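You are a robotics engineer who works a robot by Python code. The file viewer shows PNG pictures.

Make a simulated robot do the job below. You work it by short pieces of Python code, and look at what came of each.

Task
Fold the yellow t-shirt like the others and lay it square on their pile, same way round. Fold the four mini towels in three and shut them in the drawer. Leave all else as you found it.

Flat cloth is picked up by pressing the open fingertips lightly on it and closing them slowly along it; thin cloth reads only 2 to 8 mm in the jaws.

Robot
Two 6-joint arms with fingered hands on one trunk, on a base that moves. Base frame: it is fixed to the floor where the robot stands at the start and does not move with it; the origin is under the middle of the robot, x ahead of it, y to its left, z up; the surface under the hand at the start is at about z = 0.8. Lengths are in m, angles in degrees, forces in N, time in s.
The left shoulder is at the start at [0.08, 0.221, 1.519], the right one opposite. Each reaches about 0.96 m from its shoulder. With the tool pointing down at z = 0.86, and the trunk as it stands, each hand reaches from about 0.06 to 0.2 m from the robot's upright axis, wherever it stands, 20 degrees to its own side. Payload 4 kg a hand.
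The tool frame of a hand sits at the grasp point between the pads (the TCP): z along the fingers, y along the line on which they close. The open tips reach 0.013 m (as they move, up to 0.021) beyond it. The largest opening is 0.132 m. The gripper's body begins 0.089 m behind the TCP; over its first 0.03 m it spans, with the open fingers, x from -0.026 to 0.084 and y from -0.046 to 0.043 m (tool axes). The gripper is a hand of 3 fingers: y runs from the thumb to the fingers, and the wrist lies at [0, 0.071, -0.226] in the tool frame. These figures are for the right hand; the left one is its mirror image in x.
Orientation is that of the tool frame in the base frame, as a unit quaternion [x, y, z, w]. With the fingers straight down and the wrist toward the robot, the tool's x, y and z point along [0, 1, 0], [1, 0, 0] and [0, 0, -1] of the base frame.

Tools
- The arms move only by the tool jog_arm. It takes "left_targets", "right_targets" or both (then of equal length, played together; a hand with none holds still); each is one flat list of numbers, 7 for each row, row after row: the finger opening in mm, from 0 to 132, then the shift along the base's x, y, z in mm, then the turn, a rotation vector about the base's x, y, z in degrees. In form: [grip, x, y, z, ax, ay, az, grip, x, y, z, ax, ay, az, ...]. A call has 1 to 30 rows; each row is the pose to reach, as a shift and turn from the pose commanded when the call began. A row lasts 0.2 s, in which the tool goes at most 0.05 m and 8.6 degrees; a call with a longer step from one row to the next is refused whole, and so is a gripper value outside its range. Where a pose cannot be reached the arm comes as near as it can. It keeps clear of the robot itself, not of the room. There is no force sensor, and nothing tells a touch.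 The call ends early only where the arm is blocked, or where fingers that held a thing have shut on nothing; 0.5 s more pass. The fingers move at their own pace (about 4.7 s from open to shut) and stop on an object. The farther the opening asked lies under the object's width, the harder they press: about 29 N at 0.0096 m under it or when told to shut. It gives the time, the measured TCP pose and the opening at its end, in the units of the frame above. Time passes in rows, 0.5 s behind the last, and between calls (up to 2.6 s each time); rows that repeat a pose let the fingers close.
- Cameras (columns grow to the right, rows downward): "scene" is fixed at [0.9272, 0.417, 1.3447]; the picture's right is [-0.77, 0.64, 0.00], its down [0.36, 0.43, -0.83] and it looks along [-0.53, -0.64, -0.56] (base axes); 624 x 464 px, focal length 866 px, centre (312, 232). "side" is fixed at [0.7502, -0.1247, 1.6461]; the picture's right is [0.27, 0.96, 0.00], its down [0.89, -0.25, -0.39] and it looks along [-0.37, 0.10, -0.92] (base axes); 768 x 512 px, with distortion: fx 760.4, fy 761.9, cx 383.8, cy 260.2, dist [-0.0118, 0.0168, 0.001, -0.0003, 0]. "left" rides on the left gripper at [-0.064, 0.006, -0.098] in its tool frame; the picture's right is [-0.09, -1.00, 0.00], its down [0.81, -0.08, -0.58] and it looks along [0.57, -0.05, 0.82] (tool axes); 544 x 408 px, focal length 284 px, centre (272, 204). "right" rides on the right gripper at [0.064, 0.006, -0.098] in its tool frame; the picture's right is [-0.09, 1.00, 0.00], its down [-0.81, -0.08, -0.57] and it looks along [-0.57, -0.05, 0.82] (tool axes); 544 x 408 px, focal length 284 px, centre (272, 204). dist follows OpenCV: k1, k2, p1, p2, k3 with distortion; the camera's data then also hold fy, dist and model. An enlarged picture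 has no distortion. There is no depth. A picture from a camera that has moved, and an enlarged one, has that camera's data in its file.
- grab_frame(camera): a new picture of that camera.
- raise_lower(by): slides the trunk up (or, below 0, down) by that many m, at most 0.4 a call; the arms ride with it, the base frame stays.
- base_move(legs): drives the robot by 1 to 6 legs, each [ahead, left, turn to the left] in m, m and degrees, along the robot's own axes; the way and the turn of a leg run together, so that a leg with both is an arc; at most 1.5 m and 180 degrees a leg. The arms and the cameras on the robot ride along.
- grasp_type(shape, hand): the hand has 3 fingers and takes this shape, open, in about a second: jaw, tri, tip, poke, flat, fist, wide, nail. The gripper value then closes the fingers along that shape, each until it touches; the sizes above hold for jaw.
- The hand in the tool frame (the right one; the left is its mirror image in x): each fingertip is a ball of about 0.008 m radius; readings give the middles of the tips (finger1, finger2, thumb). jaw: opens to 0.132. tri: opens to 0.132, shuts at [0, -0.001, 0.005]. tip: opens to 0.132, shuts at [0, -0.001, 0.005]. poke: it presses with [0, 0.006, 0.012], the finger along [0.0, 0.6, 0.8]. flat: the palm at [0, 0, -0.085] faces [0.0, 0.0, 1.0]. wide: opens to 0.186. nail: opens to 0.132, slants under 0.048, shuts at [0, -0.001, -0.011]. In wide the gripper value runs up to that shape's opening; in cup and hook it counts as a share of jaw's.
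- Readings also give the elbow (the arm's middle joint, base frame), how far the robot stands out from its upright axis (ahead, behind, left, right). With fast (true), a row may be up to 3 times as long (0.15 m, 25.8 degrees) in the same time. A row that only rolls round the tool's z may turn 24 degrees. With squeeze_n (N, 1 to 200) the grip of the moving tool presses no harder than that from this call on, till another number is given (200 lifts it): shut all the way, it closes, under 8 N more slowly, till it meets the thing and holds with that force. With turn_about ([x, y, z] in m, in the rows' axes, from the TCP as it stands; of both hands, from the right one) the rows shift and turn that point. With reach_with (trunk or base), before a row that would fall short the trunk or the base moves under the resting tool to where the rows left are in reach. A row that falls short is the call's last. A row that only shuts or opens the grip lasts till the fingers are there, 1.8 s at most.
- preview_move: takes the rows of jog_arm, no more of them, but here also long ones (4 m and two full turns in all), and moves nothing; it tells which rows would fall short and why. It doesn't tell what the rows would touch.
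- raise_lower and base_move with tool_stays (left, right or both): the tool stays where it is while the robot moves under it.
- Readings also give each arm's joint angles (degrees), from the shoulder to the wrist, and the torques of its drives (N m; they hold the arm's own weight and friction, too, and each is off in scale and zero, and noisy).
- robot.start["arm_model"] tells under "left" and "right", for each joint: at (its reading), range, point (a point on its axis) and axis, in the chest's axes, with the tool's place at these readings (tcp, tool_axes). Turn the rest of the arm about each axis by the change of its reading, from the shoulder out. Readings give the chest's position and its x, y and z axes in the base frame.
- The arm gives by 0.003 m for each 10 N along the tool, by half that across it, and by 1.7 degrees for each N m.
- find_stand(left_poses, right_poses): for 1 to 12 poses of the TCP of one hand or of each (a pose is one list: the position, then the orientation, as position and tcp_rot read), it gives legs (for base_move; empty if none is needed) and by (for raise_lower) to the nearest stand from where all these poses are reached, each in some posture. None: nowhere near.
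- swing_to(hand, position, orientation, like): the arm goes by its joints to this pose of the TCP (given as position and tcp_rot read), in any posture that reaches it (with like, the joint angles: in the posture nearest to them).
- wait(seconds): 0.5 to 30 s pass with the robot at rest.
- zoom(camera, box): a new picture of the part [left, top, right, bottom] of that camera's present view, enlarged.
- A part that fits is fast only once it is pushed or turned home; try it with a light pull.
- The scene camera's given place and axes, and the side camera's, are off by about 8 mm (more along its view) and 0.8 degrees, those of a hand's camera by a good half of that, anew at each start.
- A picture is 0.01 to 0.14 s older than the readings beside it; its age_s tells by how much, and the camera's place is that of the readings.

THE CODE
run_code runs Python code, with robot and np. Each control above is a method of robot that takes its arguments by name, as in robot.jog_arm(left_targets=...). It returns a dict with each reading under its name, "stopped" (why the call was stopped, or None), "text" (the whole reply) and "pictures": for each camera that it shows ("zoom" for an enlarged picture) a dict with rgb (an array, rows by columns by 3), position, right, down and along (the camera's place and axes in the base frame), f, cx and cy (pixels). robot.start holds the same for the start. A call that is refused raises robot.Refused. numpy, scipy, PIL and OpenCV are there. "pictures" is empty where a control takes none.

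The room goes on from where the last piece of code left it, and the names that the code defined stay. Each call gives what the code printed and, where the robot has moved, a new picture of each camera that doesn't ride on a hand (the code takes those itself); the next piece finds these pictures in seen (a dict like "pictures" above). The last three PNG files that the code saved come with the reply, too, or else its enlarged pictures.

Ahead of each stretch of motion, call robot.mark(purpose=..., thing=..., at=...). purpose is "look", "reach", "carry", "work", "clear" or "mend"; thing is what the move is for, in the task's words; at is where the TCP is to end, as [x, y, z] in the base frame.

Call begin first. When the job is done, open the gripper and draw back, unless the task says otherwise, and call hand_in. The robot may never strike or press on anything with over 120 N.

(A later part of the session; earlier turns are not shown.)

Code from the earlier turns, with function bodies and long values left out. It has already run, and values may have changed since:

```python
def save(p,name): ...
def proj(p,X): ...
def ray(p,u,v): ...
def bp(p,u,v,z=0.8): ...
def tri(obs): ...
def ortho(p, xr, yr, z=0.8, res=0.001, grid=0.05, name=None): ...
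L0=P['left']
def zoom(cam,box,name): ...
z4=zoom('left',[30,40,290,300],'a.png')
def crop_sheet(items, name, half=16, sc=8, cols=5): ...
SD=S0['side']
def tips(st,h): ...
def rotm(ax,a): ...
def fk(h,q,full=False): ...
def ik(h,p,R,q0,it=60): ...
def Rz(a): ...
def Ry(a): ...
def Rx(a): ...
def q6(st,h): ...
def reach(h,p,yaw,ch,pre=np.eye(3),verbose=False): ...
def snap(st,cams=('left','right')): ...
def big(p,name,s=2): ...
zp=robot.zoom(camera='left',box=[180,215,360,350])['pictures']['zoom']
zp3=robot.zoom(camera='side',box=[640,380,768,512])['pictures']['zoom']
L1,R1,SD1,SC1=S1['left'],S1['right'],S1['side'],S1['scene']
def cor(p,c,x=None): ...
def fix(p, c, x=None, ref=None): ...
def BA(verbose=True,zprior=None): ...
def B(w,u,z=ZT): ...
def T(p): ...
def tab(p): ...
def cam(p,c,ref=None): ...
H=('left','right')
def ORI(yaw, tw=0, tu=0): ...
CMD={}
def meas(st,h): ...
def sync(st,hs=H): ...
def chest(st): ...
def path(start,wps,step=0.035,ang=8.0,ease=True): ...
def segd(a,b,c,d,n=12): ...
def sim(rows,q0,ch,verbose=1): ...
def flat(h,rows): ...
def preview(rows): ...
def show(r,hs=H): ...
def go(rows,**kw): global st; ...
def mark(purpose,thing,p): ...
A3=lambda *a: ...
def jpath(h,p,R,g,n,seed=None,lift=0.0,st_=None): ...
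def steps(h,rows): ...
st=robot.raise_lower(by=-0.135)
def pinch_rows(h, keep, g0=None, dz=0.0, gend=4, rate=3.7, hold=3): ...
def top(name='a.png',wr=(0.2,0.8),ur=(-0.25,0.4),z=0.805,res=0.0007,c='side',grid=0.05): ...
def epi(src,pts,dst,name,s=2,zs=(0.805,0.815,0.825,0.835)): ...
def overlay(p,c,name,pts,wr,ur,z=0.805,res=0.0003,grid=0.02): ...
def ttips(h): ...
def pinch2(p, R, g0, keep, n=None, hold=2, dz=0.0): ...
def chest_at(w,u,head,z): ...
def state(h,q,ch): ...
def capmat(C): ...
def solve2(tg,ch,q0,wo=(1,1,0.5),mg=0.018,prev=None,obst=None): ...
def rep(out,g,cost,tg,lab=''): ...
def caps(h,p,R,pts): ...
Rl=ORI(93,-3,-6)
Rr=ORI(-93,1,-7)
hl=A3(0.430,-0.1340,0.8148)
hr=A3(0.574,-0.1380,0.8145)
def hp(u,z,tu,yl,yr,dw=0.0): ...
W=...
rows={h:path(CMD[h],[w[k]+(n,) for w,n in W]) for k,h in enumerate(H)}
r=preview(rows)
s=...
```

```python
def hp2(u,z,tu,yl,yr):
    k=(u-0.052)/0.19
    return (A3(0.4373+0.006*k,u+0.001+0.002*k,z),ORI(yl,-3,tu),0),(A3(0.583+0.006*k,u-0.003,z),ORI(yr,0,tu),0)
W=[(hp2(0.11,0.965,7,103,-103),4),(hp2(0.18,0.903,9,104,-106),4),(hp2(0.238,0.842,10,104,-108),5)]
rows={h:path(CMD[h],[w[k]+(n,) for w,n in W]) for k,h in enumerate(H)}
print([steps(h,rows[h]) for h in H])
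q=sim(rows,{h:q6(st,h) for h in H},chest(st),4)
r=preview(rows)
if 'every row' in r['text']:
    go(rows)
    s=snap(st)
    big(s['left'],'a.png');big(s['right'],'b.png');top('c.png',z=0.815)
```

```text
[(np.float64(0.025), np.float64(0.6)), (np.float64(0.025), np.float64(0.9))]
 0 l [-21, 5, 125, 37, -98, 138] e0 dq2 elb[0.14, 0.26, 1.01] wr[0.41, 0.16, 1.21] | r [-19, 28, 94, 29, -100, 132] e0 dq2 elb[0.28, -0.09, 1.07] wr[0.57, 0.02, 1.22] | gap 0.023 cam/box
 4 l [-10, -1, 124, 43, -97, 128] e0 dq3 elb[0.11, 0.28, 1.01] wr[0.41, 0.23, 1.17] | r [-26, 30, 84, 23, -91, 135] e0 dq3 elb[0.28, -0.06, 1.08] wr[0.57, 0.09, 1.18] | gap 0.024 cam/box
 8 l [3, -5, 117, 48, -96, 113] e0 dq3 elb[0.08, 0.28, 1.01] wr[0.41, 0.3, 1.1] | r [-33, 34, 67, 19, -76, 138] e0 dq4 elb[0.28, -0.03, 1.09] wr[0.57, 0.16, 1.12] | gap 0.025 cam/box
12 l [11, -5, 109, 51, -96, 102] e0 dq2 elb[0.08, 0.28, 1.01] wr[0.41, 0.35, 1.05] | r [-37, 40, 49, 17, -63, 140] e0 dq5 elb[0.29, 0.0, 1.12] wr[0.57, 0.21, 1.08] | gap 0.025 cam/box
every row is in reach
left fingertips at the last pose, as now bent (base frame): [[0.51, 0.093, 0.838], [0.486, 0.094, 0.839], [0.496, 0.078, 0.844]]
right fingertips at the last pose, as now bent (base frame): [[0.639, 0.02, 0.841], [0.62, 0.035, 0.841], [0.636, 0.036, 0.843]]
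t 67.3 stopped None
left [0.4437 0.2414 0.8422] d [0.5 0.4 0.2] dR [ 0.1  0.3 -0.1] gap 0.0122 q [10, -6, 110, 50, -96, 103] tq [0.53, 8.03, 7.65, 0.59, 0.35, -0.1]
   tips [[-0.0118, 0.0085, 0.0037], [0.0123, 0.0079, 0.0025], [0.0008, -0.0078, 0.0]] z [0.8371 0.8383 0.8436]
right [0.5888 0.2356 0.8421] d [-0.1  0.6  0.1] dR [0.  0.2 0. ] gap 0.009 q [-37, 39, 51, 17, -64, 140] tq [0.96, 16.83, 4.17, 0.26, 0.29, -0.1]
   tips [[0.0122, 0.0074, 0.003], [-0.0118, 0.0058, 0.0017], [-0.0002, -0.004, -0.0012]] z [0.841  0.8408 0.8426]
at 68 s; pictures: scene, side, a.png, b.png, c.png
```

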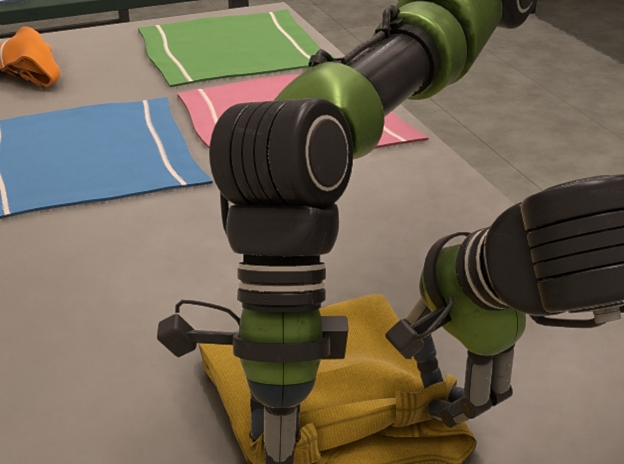

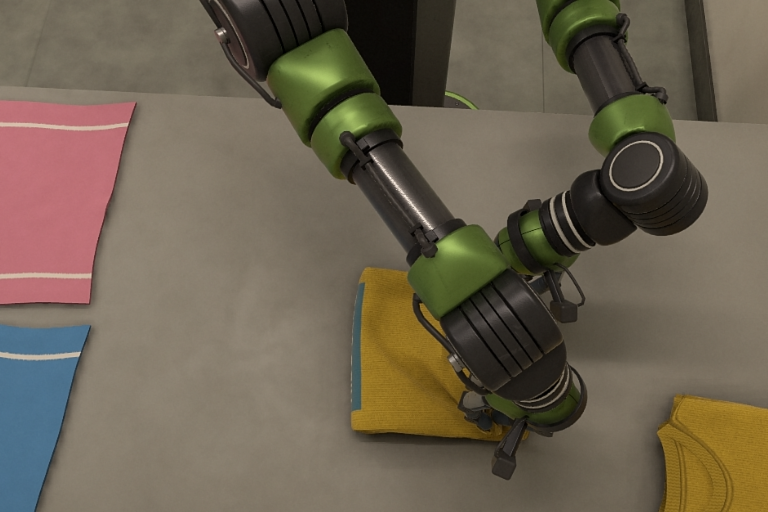

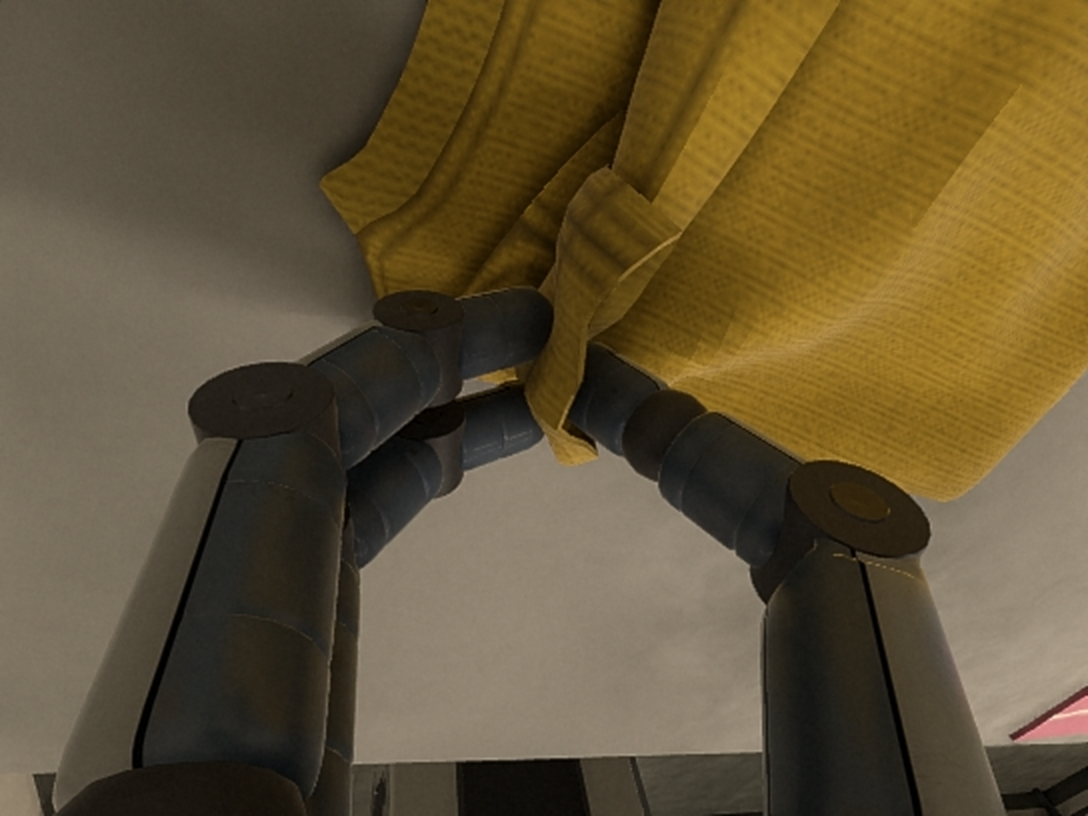

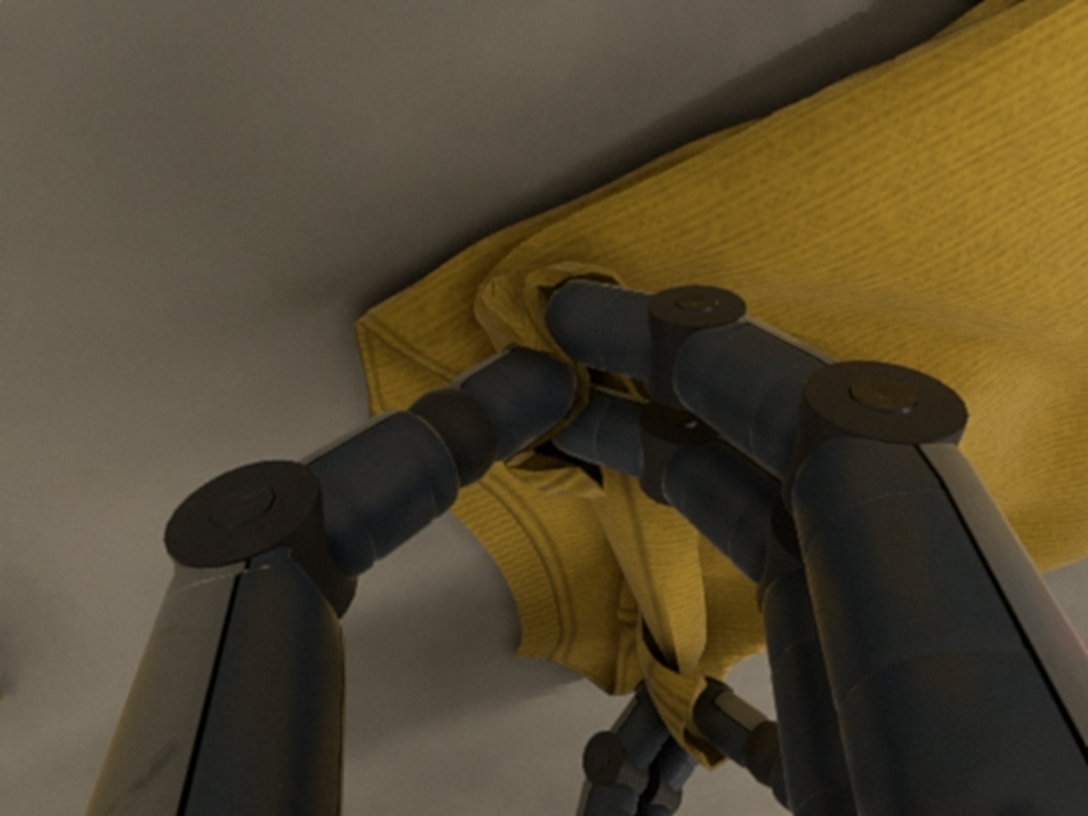

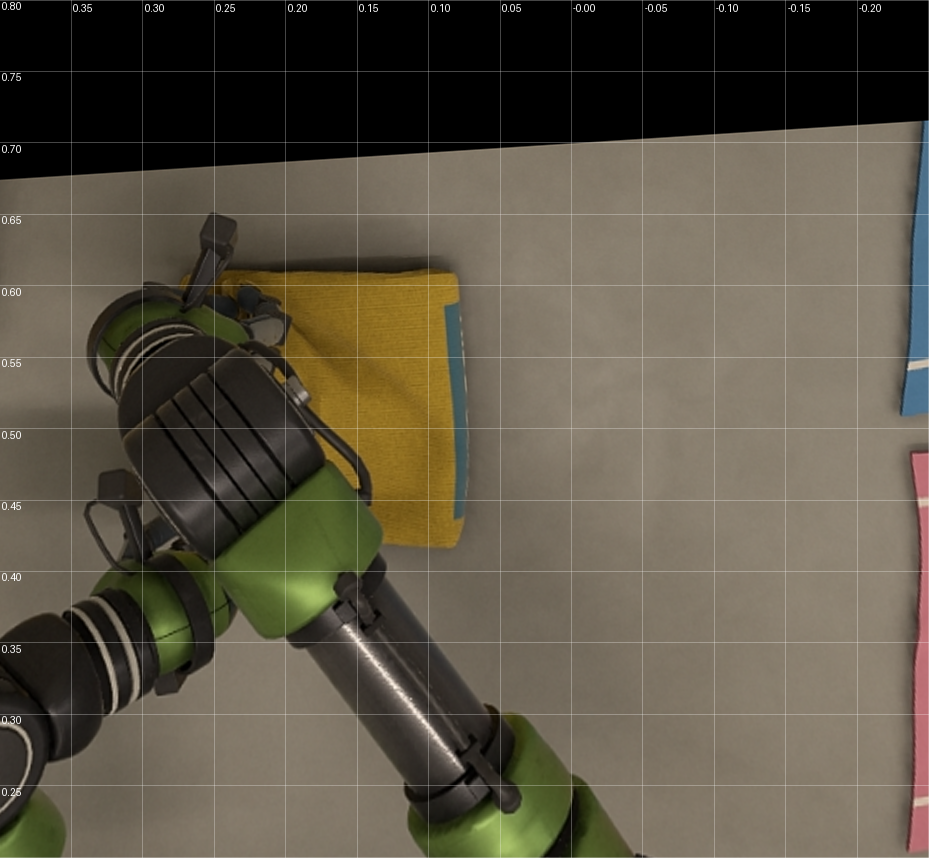

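```python
Rl=ORI(105,-1,10);Rr=ORI(-106,0,10)
gl=A3(0.443,0.2575,0.8157);gr=A3(0.590,0.2515,0.816)
rows={'left':path(CMD['left'],[(A3(.4435,.247,.834),Rl,0,2),(gl+[0,0,0.019],Rl,32,6),(gl+[0,0.001,0.008],Rl,32,2),(gl,Rl,32,2)]),
 'right':path(CMD['right'],[(A3(.589,.241,.834),Rr,0,2),(gr+[0,0,0.019],Rr,32,6),(gr+[0,0.001,0.008],Rr,32,2),(gr,Rr,32,2)])}
q=sim(rows,{h:q6(st,h) for h in H},chest(st),11)
r=preview(rows)
if 'every row' in r['text']:
    mark('reach','yellow t-shirt',gl)
    go(rows)
    s=snap(st)
    big(s['left'],'a.png');big(s['right'],'b.png')
```

```text
0 l [11, -5, 108, 50, -96, 103] e0 dq2 elb[0.08, 0.29, 1.01] wr[0.42, 0.35, 1.05] | r [-37, 40, 47, 18, -62, 138] e0 dq4 elb[0.3, 0.01, 1.12] wr[0.57, 0.21, 1.07] | gap 0.024 cam/box
11 l [13, -4, 104, 50, -96, 100] e0 dq1 elb[0.09, 0.29, 1.01] wr[0.42, 0.36, 1.03] | r [-38, 45, 35, 19, -55, 135] e0 dq1 elb[0.31, 0.02, 1.15] wr[0.57, 0.22, 1.05] | gap 0.024 cam/box
every row is in reach
left fingertips at the last pose, as now bent (base frame): [[0.515, 0.109, 0.811], [0.491, 0.11, 0.813], [0.502, 0.093, 0.817]]
right fingertips at the last pose, as now bent (base frame): [[0.646, 0.035, 0.815], [0.626, 0.05, 0.815], [0.642, 0.052, 0.817]]
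t 70.9 stopped None
left [0.4437 0.2581 0.8188] d [0.7 0.6 3.1] dR [-0.   0.   0.1] gap 0.0324 q [13, -5, 105, 50, -96, 100] tq [-0.08, 6.42, 5.65, 0.24, 0.23, -0.13]
   tips [[-0.012, 0.0239, 0.0045], [0.0127, 0.023, 0.0046], [0.0, -0.0248, 0.0041]] z [0.8099 0.8107 0.819 ]
right [0.5907 0.2531 0.8202] d [0.7 1.6 4.2] dR [-0.1 -0.1  0. ] gap 0.0328 q [-38, 44, 37, 18, -56, 136] tq [0.65, 14.65, 2.02, 0.14, 0.47, -0.11]
   tips [[0.0123, 0.024, 0.005], [-0.0115, 0.025, 0.0054], [0.0004, -0.0239, 0.0043]] z [0.8199 0.8185 0.812 ]
at 71 s; pictures: scene, side, a.png, b.png
```

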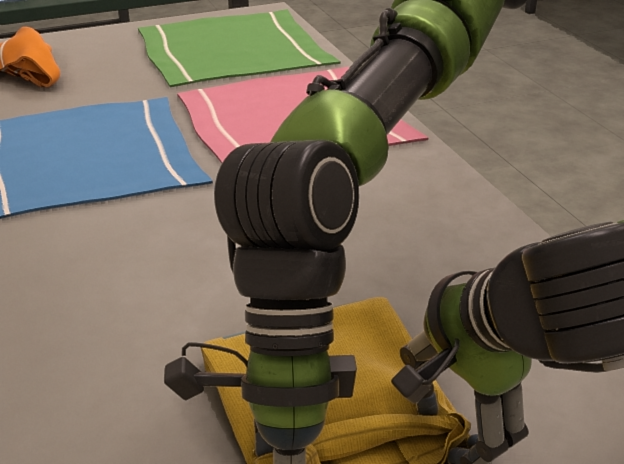

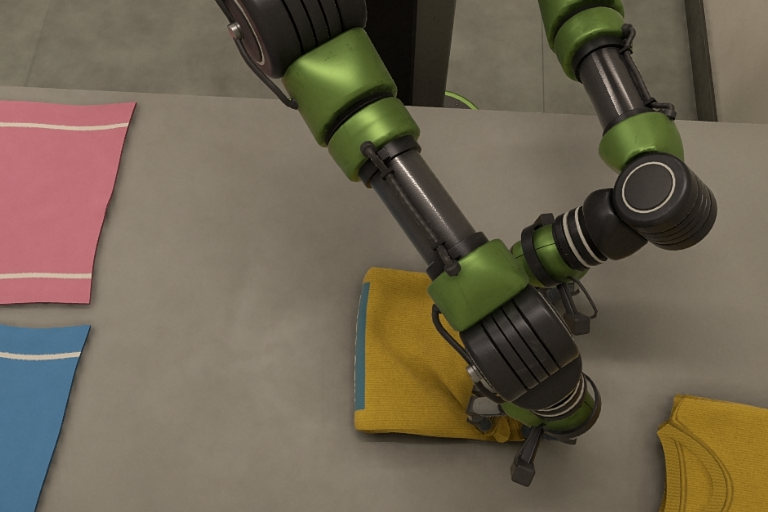

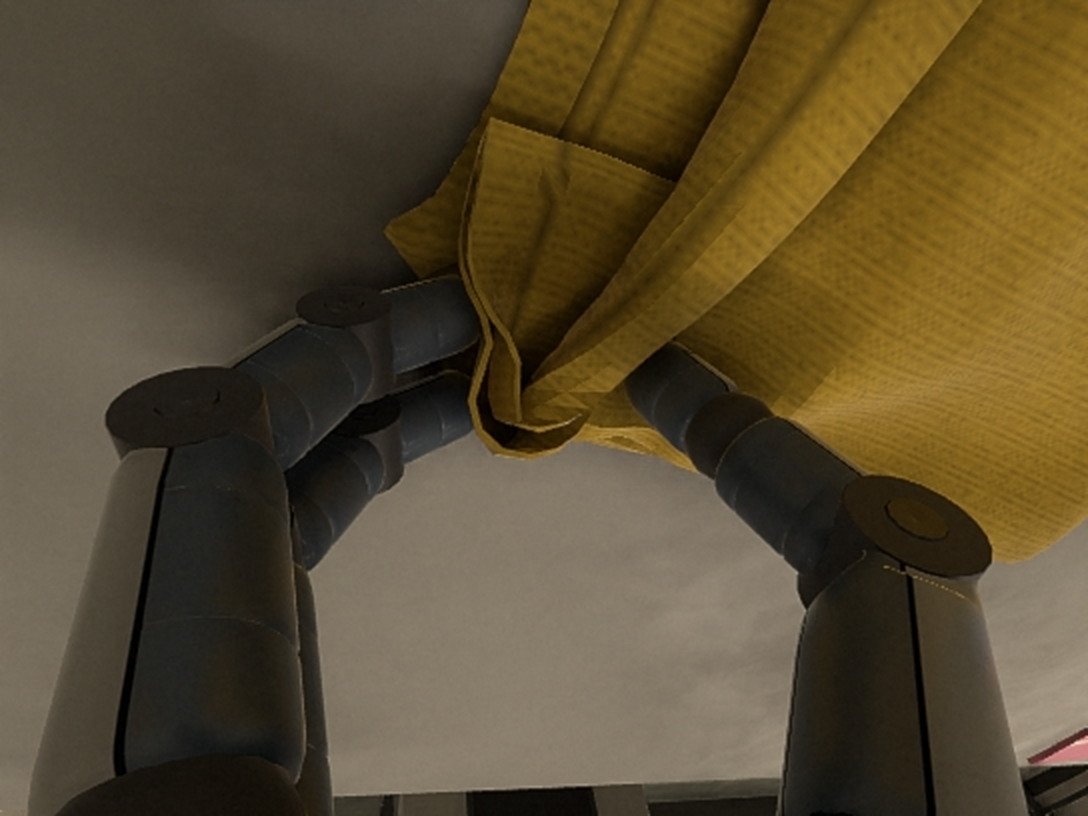

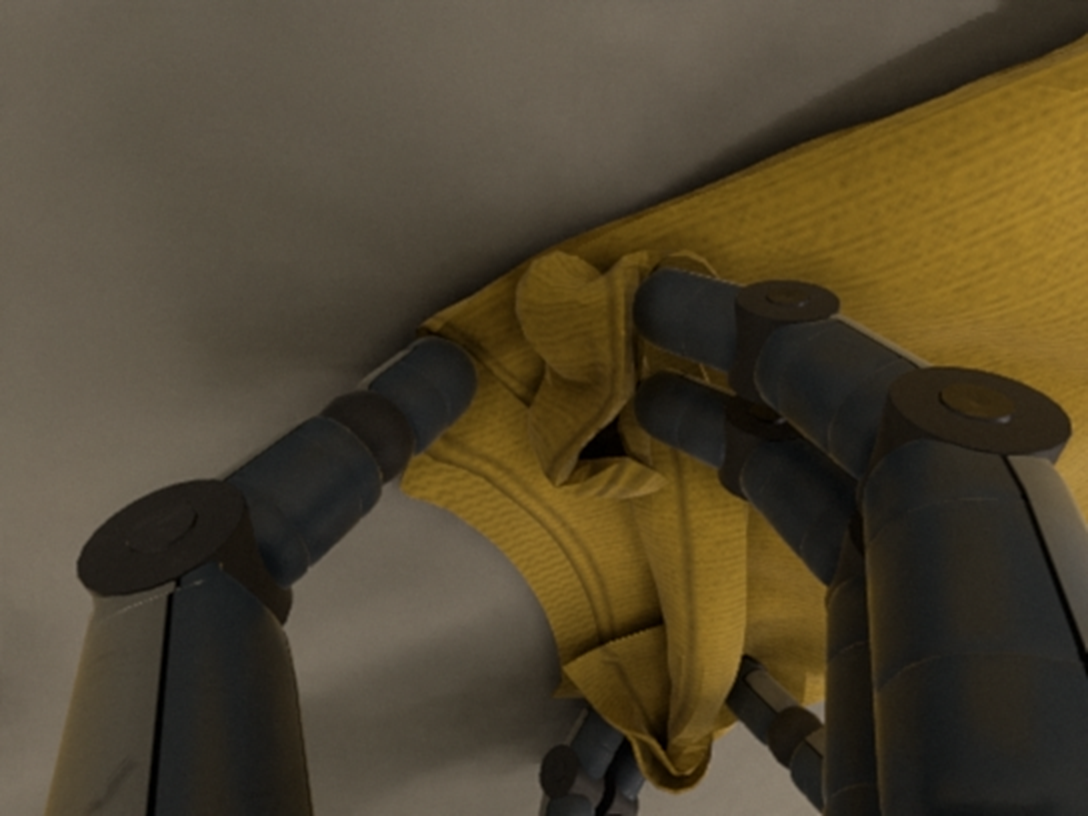

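```python
Rl=ORI(105,-1,13);Rr=ORI(-106,0,16)
gl2=gl+[0,0,0.001];gr2=gr+[0,0.001,0.0015]
rl=pinch2(gl2,Rl,32,-1,dz=-0.002);rr=pinch2(gr2,Rr,32,1,dz=-0.002)
rows={'left':[(gl2,Rl,32)]+rl,'right':[(gr2,Rr,32)]+rr}
mark('reach','yellow t-shirt',rl[-1][0])
go(rows)
s=snap(st)
big(s['left'],'a.png');big(s['right'],'b.png')
```

```text
t 73.7 stopped None
left [0.4488 0.2389 0.8163] d [0.5 0.7 1.6] dR [-0.2  0.1  0.2] gap 0.0112 q [12, -4, 103, 53, -94, 101] tq [-0.08, 6.98, 6.67, 0.53, 0.23, -0.17]
   tips [[-0.0107, 0.0093, 0.0031], [0.012, 0.0092, 0.0031], [-0.0002, -0.0066, -0.0015]] z [0.8107 0.8118 0.8192]
right [0.5863 0.2389 0.8197] d [1.2 2.7 4.2] dR [ 0.  -0.1  0.1] gap 0.0133 q [-39, 45, 37, 12, -59, 139] tq [1.09, 12.78, 1.94, -0.03, -0.32, 0.05]
   tips [[0.0111, 0.01, 0.0025], [-0.0129, 0.0096, 0.0027], [0.0005, -0.0072, 0.0001]] z [0.8208 0.8186 0.8177]
at 74 s; pictures: scene, side, a.png, b.png
```

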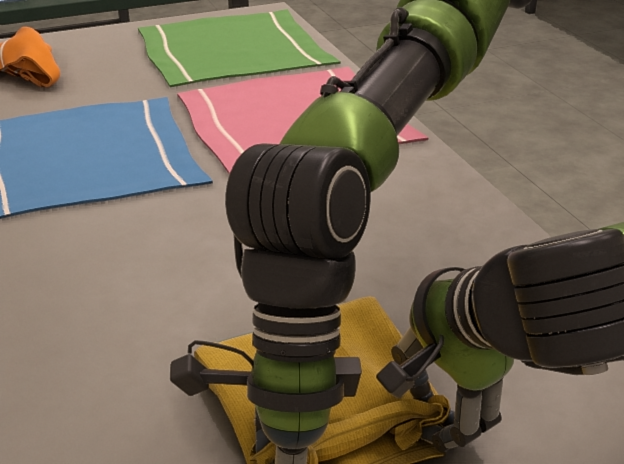

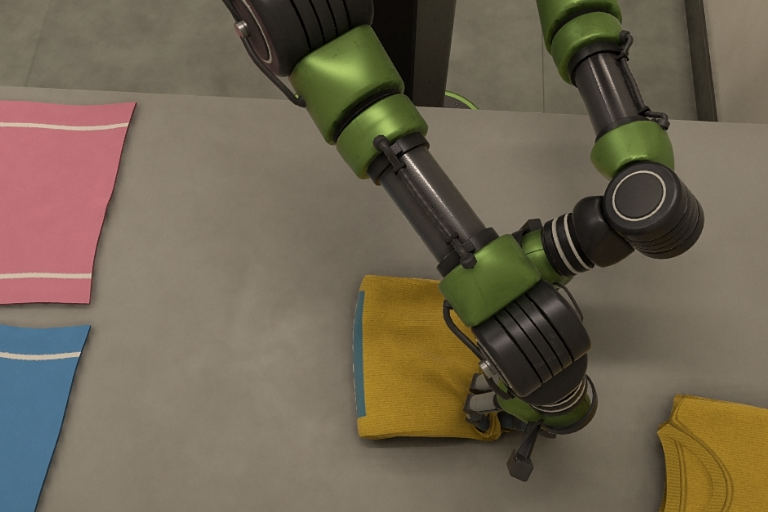

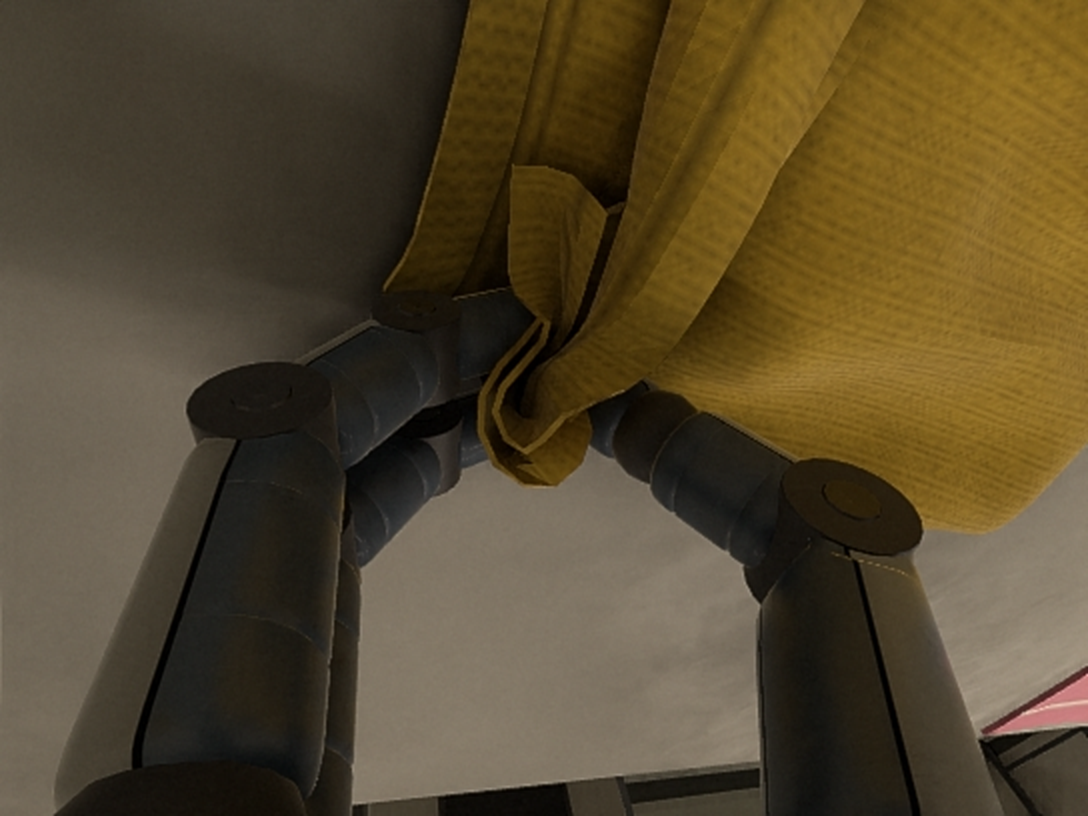

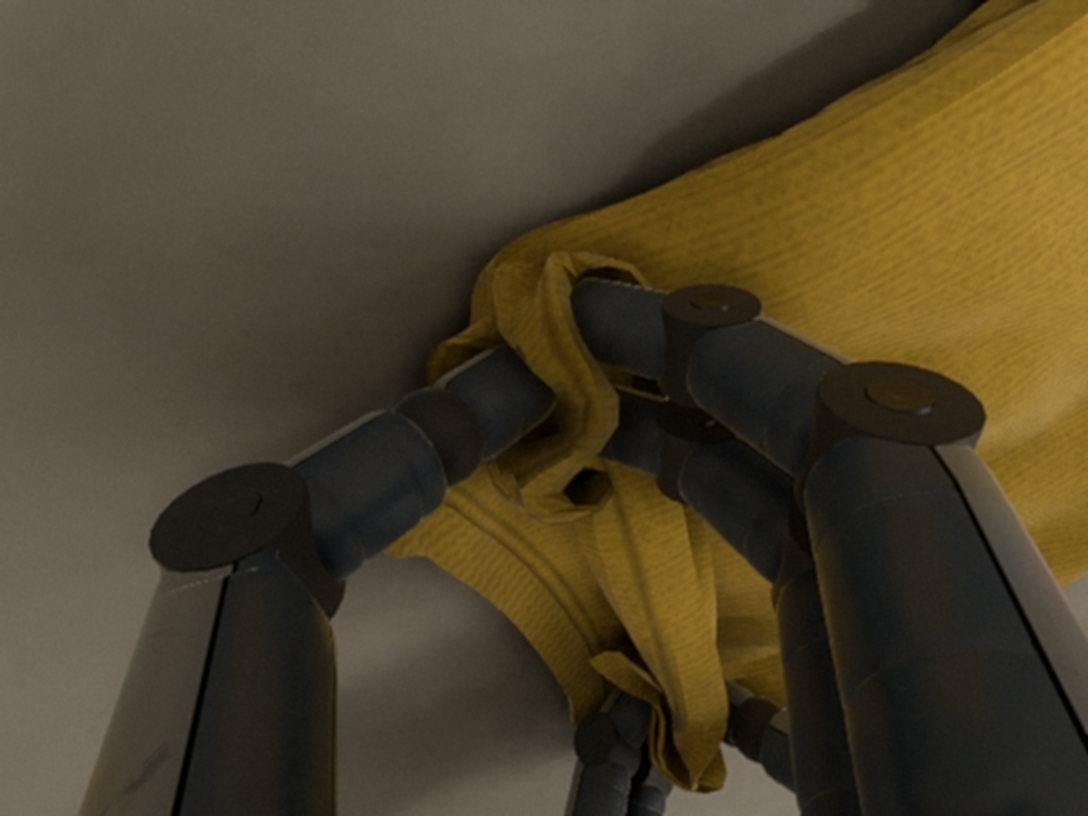

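```python
rows={'left':path(CMD['left'],[(A3(.447,.238,.86),ORI(105,-1,5),0,4)]),'right':path(CMD['right'],[(A3(.586,.236,.86),ORI(-106,0,5),0,4)])}
mark('carry','yellow t-shirt',A3(0.58,0.43,0.86))
go(rows)
s=snap(st)
big(s['left'],'a.png');big(s['right'],'b.png');zz=robot.zoom(camera='scene',box=[230,300,500,464])['pictures']['zoom'];big(zz,'c.png',1.6)
```

```text
t 75.4 stopped None
left [0.4475 0.238  0.8609] d [0.5 0.  0.9] dR [0.  0.1 0.1] gap 0.0104 q [7, -4, 113, 45, -98, 109] tq [0.34, 8.48, 8.04, 0.49, 0.22, -0.07]
   tips [[-0.0117, 0.0078, 0.0033], [0.0122, 0.0073, 0.0028], [0.0003, -0.0047, -0.0012]] z [0.8568 0.8576 0.8625]
right [0.5864 0.2368 0.8607] d [0.4 0.8 0.7] dR [-0.   0.1  0.2] gap 0.0122 q [-35, 36, 58, 22, -67, 137] tq [0.9, 17.03, 3.83, 0.23, 0.51, -0.09]
   tips [[0.0111, 0.01, 0.0025], [-0.0129, 0.0096, 0.0027], [0.0005, -0.0072, 0.0001]] z [0.8593 0.8585 0.86  ]
at 75 s; pictures: scene, side, a.png, b.png, c.png
```

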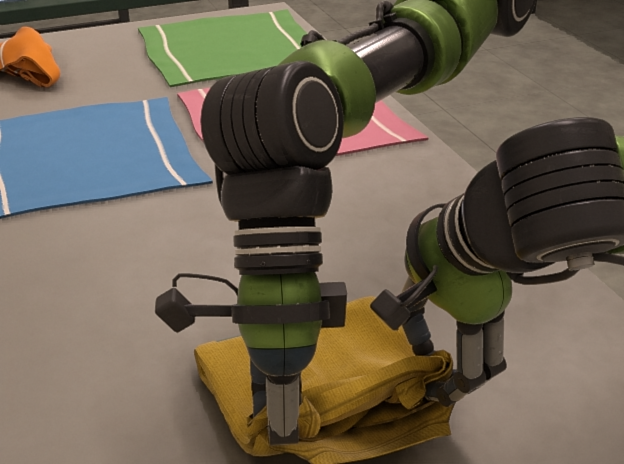

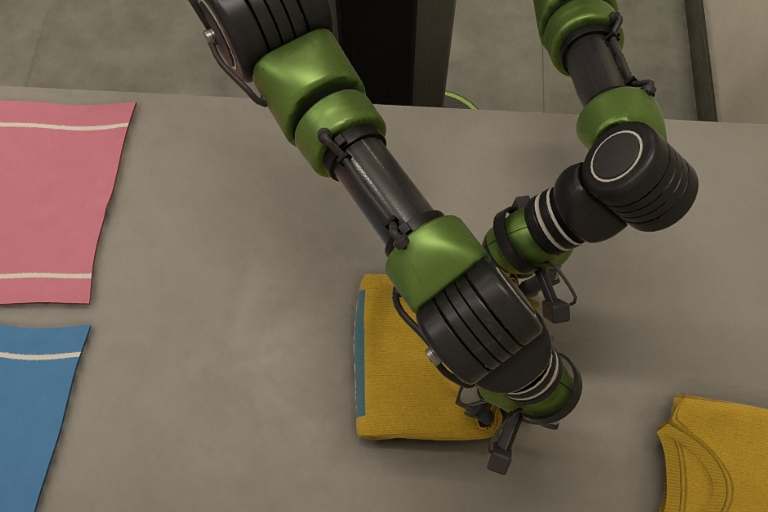

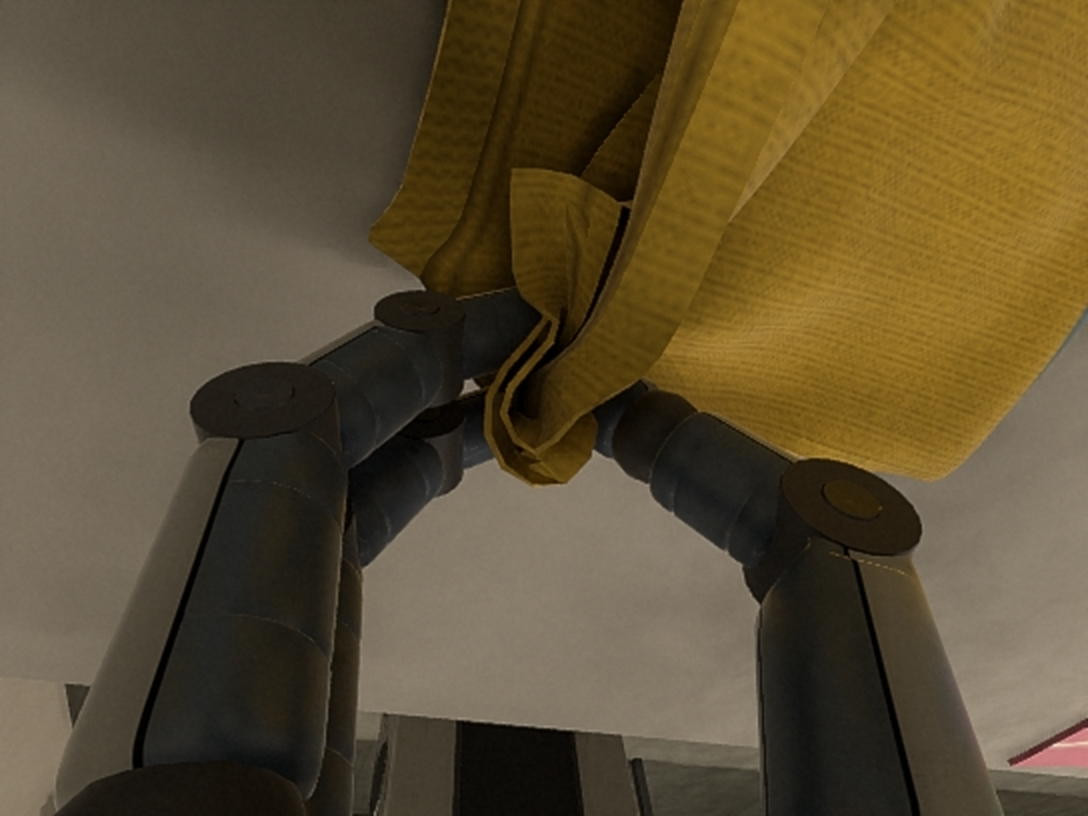

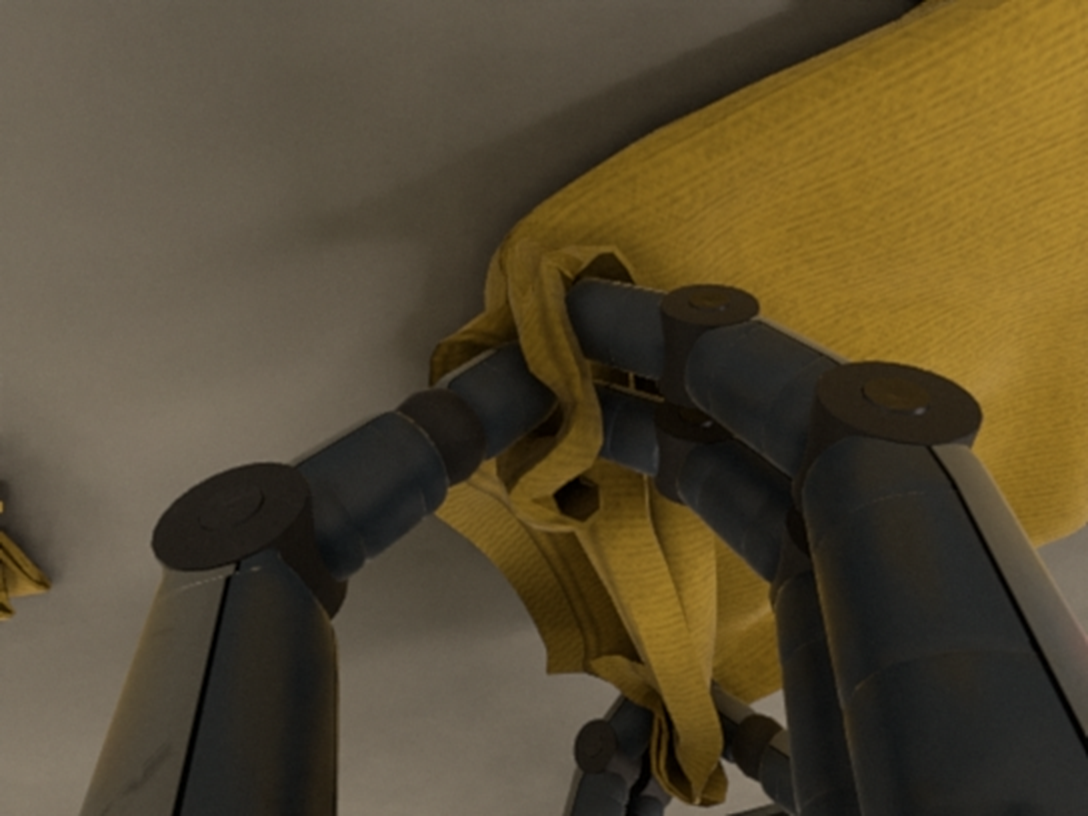

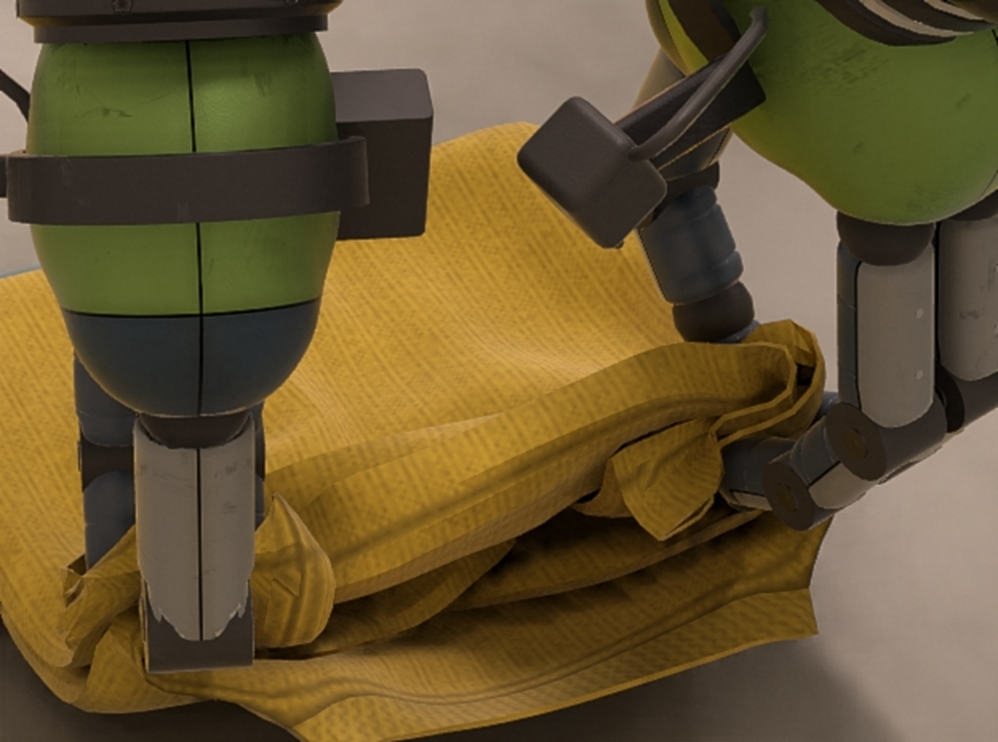

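```python
cl=cam(s['left'],'left');cr=cam(s['right'],'right');cz=cam(zz,'scene',seen['scene'])
print(tri([(cl,370/2,238/2),(cr,548/2,672/2),(cz,817/1.6,632/1.6)]))
for z in (0.82,0.83,0.84,0.85):print(z,bp(cz,298/1.6,740/1.6,z).round(3),bp(cz,150/1.6,678/1.6,z).round(3),bp(cz,828/1.6,520/1.6,z).round(3))
zz2=robot.zoom(camera='scene',box=[390,340,490,440])['pictures']['zoom'];big(zz2,'a.png',1.6)
zz3=robot.zoom(camera='right',box=[260,300,400,408])['pictures']['zoom'];big(zz3,'b.png',1.6)
```

```text
(array([0.45802326, 0.28241244, 0.83992309]), [array([-0.3,  0.8]), array([1. , 1.1]), array([-2. ,  3.3])])
0.82 [0.565 0.252 0.82 ] [0.589 0.223 0.82 ] [0.426 0.235 0.82 ]
0.83 [0.568 0.26  0.83 ] [0.591 0.232 0.83 ] [0.432 0.244 0.83 ]
0.84 [0.571 0.268 0.84 ] [0.594 0.241 0.84 ] [0.438 0.253 0.84 ]
0.85 [0.575 0.277 0.85 ] [0.597 0.25  0.85 ] [0.444 0.261 0.85 ]
at 75 s; pictures: a.png, b.png
```

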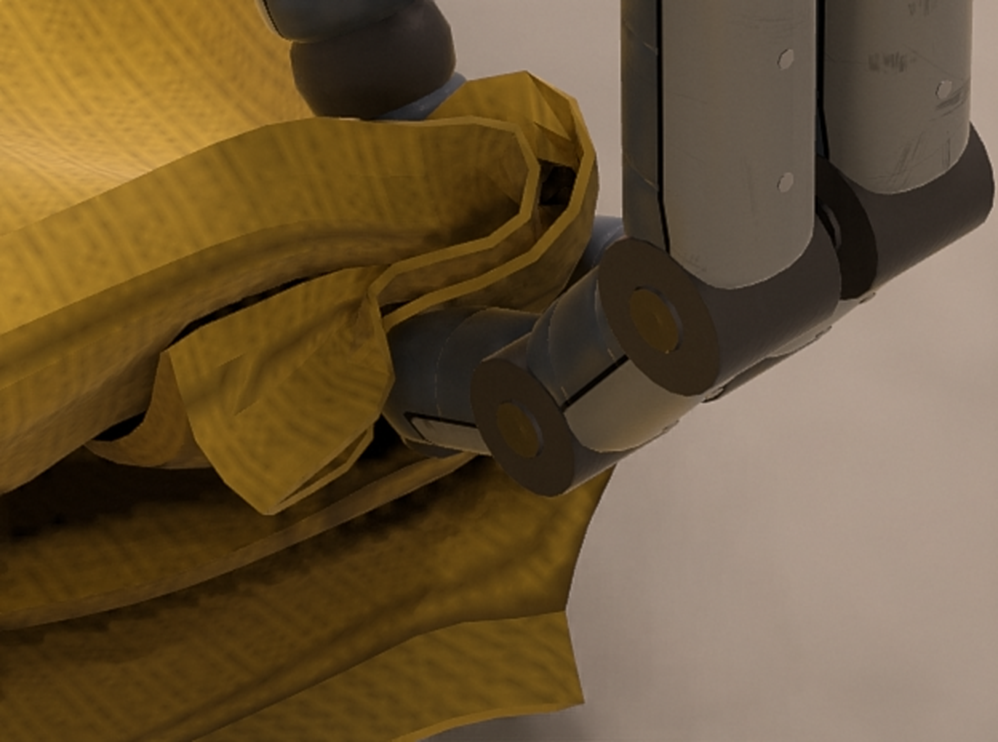

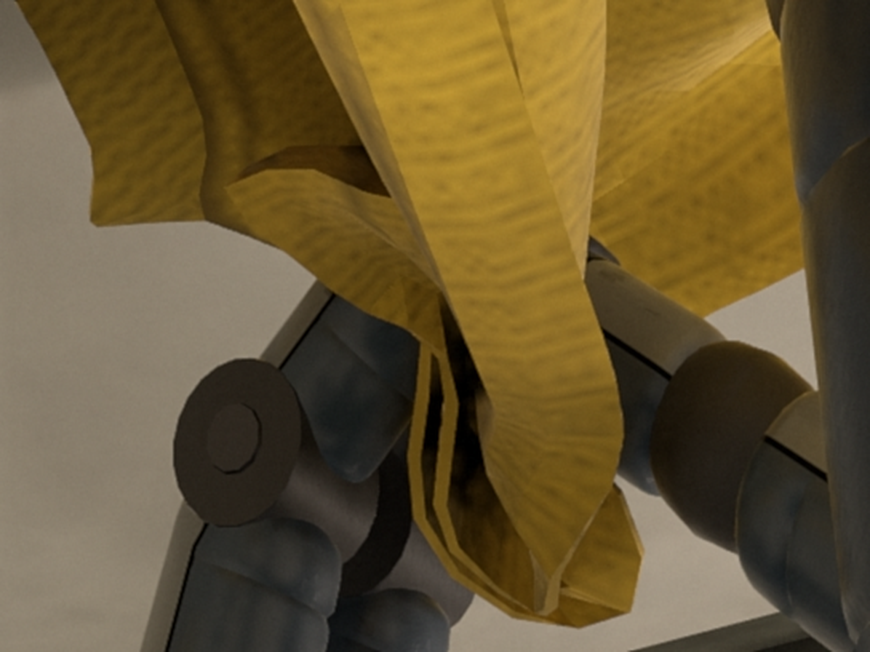

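```python
cL0,cL1,cSD=cam(L0,'left'),cam(L1,'left'),cam(SD,'side')
czp=cam(zp,'left',L1);cz4=cam(z4,'left',L0);czs=cam(zp3,'side',SD)
PILE={}
for n,o in {'colNear':[(czp,799/2,185/2),(cz4,371,123)],'colFar':[(czp,322/2,121/2),(cz4,196,33)],'sun':[(czp,457/2,585/2),(cz4,222,267)],
 'printNear':[(czp,709/2,717/2),(cz4,298,340)],'foldNear':[(czp,745/2,775/2),(cz4,306,369)]}.items():
    X,e=tri(o);PILE[n]=X;print(n,X.round(4),e)
print('foldFar',bp(czp,120/2,715/2,0.838).round(4),'shFar',bp(czp,110/2,220/2,0.828).round(4),'shNear',bp(czp,950/2,319/2,0.828).round(4),bp(czs,632/1.5,86/1.5,0.828).round(4))
print('wall',bp(cL1,150,345.5).round(3),bp(cL1,400,356).round(3))
q0={h:q6(st,h) for h in H}
for b,W in (((0.0,0.06,0,1.384),[('up',{'right':(A3(.62,.27,.97),ORI(-108,0,0)),'left':(A3(.48,.275,.97),ORI(107,0,0))},(0.7,0.3,0.5)),('hang0',{'right':(A3(.669,.32,1.05),ORI(-112,0,-12)),'left':(A3(.53,.33,1.05),ORI(103,0,-12))},(0.7,0.3,0.5))]),
  ((0.06,0.33,0,1.384),[('touch',{'right':(A3(.729,.61,1.01),ORI(-112,0,-15)),'left':(A3(.59,.62,1.01),ORI(103,0,-15))},(0.7,0.3,0.5)),
  ('mid',{'right':(A3(.722,.53,.94),ORI(-112,0,-30)),'left':(A3(.583,.54,.94),ORI(101,0,-30))},(0.7,0.3,0.5)),
  ('end',{'right':(A3(.716,.445,.87),ORI(-112,0,-45)),'left':(A3(.577,.455,.87),ORI(100,0,-45))},(1,0.7,0.7))])):
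    for lab,tg,wo in W:
        out,g,cost=solve2(tg,chest_at(*b),q0,wo);rep(out,g,cost,tg,lab);q0={h:out[h][0] for h in out}
```

```text
colNear [0.5946 0.408  0.8314] [array([ 0.8, -0.3]), array([-0.6,  0.1])]
colFar [0.6929 0.4006 0.8316] [array([-1.1,  0.6]), array([ 1. , -0.1])]
sun [0.655  0.547  0.8351] [array([ 0.8, -0.6]), array([-0.7,  0.2])]
printNear [0.587  0.5863 0.8435] [array([-0.4,  0.2]), array([ 0.3, -0.1])]
foldNear [0.5717 0.621  0.8396] [array([-0.8,  0.5]), array([ 0.6, -0.2])]
foldFar [0.7403 0.61   0.838 ] shFar [0.7366 0.4359 0.828 ] shNear [0.5532 0.4482 0.828 ] [0.5502 0.445  0.828 ]
wall [0.849 0.73  0.8  ] [0.353 0.722 0.8  ]
up r q[-35, 45, 59, 24, -72, 142] e0 dv[0, 0, 0] umax0.32 | l q[9, 7, 120, 44, -112, 120] e0 dv[0, -2, 0] umax0.40 gap 0.020 cost 0.0
hang0 r q[-33, 56, 48, 33, -64, 143] e0 dv[0, 0, 0] umax0.34 | l q[11, 12, 128, 34, -112, 111] e0 dv[0, -19, 3] umax0.41 gap 0.050 cost 0.7
touch r q[-34, 57, 39, 38, -56, 138] e0 dv[0, 0, 0] umax0.63 | l q[11, 12, 122, 30, -112, 107] e0 dv[0, -14, 2] umax0.69 gap 0.040 cost 0.4
mid r q[-24, 40, 54, 61, -56, 122] e0 dv[0, 1, 0] umax0.55 | l q[-9, 13, 108, 9, -112, 111] e0 dv[0, -1, 0] umax0.61 gap 0.018 cost 0.0
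end r q[-13, 34, 42, 89, -63, 95] e0 dv[0, 1, 1] umax0.46 | l q[-26, 14, 90, -8, -100, 122] e0 dv[0, -1, 0] umax0.61 gap 0.018 cost 0.0
at 75 s; pictures: none, as the robot has not moved
```

```python
WALL=0.69
for cz_ in (1.384,1.43):
  q0={h:q6(st,h) for h in H};print(cz_)
  for b,W in (((0.0,0.06,0,cz_),[('hang0',{'right':(A3(.659,.32,1.05),ORI(-112,0,-12)),'left':(A3(.52,.33,1.05),ORI(112,-10,-12))},(0.7,0.5,0.5))]),
  ((0.07,0.33,0,cz_),[('touch',{'right':(A3(.729,.61,1.01),ORI(-112,0,-15)),'left':(A3(.59,.62,1.01),ORI(112,-10,-12))},(0.7,0.5,0.5)),
  ('mid',{'right':(A3(.722,.53,.94),ORI(-112,0,-30)),'left':(A3(.583,.54,.94),ORI(106,-6,-30))},(0.7,0.3,0.5)),
  ('end',{'right':(A3(.716,.445,.87),ORI(-112,0,-45)),'left':(A3(.577,.455,.87),ORI(100,-3,-45))},(1,0.7,0.7))])):
    for lab,tg,wo in W:
        out,g,cost=solve2(tg,chest_at(*b),q0,wo);rep(out,g,cost,tg,lab);q0={h:out[h][0] for h in out}
```

```text
1.384
hang0 r q[-34, 54, 52, 32, -66, 145] e0 dv[0, 0, 0] umax0.34 | l q[10, 12, 129, 32, -112, 118] e0 dv[0, -5, 2] umax0.41 gap 0.049 cost 0.1
touch r q[-34, 54, 44, 37, -57, 140] e0 dv[0, 0, 0] umax0.63 | l q[9, 11, 124, 24, -111, 113] e0 dv[6, 0, 3] umax0.67 gap 0.038 cost 0.4
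mid r q[-25, 37, 58, 60, -56, 124] e0 dv[0, 0, 0] umax0.55 | l q[-9, 7, 115, 7, -105, 113] e0 dv[0, 0, 0] umax0.61 gap 0.028 cost 0.0
end r q[-13, 31, 48, 88, -62, 97] e0 dv[0, 0, 0] umax0.46 | l q[-27, 12, 93, -9, -99, 122] e0 dv[0, 0, 0] umax0.61 gap 0.020 cost 0.0
1.43
hang0 r q[-34, 53, 47, 34, -60, 141] e0 dv[0, 0, 0] umax0.34 | l q[10, 10, 123, 31, -110, 114] e0 dv[0, 0, 0] umax0.41 gap 0.039 cost 0.0
touch r q[-34, 55, 36, 40, -51, 134] e0 dv[0, 0, 0] umax0.63 | l q[9, 7, 120, 23, -103, 110] e0 dv[6, 0, 3] umax0.67 gap 0.038 cost 0.4
mid r q[-25, 38, 48, 65, -52, 115] e0 dv[0, 0, 0] umax0.55 | l q[-9, 5, 110, 6, -97, 112] e0 dv[0, 0, 0] umax0.61 gap 0.028 cost 0.0
end r q[-14, 37, 29, 95, -62, 82] e0 dv[0, 0, 0] umax0.46 | l q[-27, 11, 86, -9, -92, 123] e0 dv[0, 0, 0] umax0.61 gap 0.020 cost 0.0
at 75 s; pictures: none, as the robot has not moved
```

```python
rows={'left':path(CMD['left'],[(A3(.452,.235,.94),ORI(108,-5,2),0,4),(A3(.478,.262,1.02),ORI(112,-10,-2),0,5),(A3(.52,.325,1.055),ORI(115,-14,-5),0,7)]),
      'right':path(CMD['right'],[(A3(.591,.232,.94),ORI(-108,0,0),0,4),(A3(.617,.256,1.02),ORI(-110,0,-6),0,5),(A3(.659,.315,1.055),ORI(-112,0,-12),0,7)])}
print([steps(h,rows[h]) for h in H])
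q=sim(rows,{h:q6(st,h) for h in H},chest(st),3)
r=preview(rows)
if 'every row' in r['text']:
    go(rows)
    s=snap(st)
    big(s['left'],'a.png');big(s['right'],'b.png');print(st['stands out'])
```

```text
[(np.float64(0.021), np.float64(1.5)), (np.float64(0.022), np.float64(1.3))]
 0 l [6, -4, 116, 44, -99, 112] e0 dq3 elb[0.09, 0.29, 1.01] wr[0.42, 0.32, 1.1] | r [-34, 36, 62, 23, -69, 138] e0 dq4 elb[0.28, -0.02, 1.1] wr[0.57, 0.18, 1.11] | gap 0.018 cam/box
 3 l [4, -2, 124, 42, -102, 119] e0 dq3 elb[0.1, 0.29, 1.01] wr[0.41, 0.31, 1.16] | r [-33, 35, 72, 25, -75, 142] e0 dq3 elb[0.29, -0.02, 1.1] wr[0.57, 0.16, 1.17] | gap 0.026 cam/box
 6 l [5, 3, 130, 41, -107, 124] e0 dq2 elb[0.13, 0.29, 1.01] wr[0.41, 0.31, 1.22] | r [-32, 39, 74, 27, -78, 145] e0 dq2 elb[0.3, -0.01, 1.12] wr[0.58, 0.16, 1.22] | gap 0.034 cam/box
 9 l [7, 7, 131, 40, -110, 125] e0 dq1 elb[0.16, 0.29, 1.02] wr[0.42, 0.32, 1.25] | r [-32, 44, 70, 29, -77, 146] e0 dq1 elb[0.32, -0.01, 1.14] wr[0.6, 0.17, 1.24] | gap 0.042 cam/box
12 l [10, 11, 130, 40, -111, 125] e0 dq1 elb[0.18, 0.3, 1.02] wr[0.42, 0.34, 1.27] | r [-32, 48, 64, 30, -73, 147] e0 dq2 elb[0.34, 0.01, 1.16] wr[0.61, 0.18, 1.26] | gap 0.049 cam/box
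15 l [13, 14, 128, 41, -111, 122] e0 dq1 elb[0.2, 0.31, 1.03] wr[0.44, 0.37, 1.27] | r [-33, 54, 54, 32, -67, 145] e0 dq4 elb[0.35, 0.02, 1.19] wr[0.63, 0.2, 1.26] | gap 0.055 cam/box
every row is in reach
left fingertips at the last pose, as now bent (base frame): [[0.608, 0.15, 1.055], [0.585, 0.147, 1.049], [0.597, 0.135, 1.056]]
right fingertips at the last pose, as now bent (base frame): [[0.728, 0.072, 1.049], [0.711, 0.088, 1.052], [0.73, 0.091, 1.057]]
t 79.9 stopped None
left [0.5196 0.3253 1.0549] d [-0.4  0.3 -0.1] dR [0.  0.3 0.1] gap 0.0104 q [13, 13, 129, 41, -112, 122] tq [0.97, 11.7, 6.54, 0.38, 0.47, -0.14]
   tips [[-0.0117, 0.0078, 0.0033], [0.0122, 0.0073, 0.0028], [0.0003, -0.0047, -0.0012]] z [1.0545 1.049  1.0561]
right [0.6593 0.3155 1.0554] d [0.3 0.5 0.4] dR [ 0.1  0.  -0. ] gap 0.0119 q [-33, 53, 57, 32, -68, 146] tq [0.7, 19.81, 4.56, 0.33, 0.69, -0.04]
   tips [[0.0124, 0.0085, 0.0033], [-0.0129, 0.0096, 0.0027], [0.0005, -0.0072, 0.0001]] z [1.0496 1.0519 1.0567]
[0.74, 0.29, 0.36, 0.32]
at 80 s; pictures: scene, side, a.png, b.png
```

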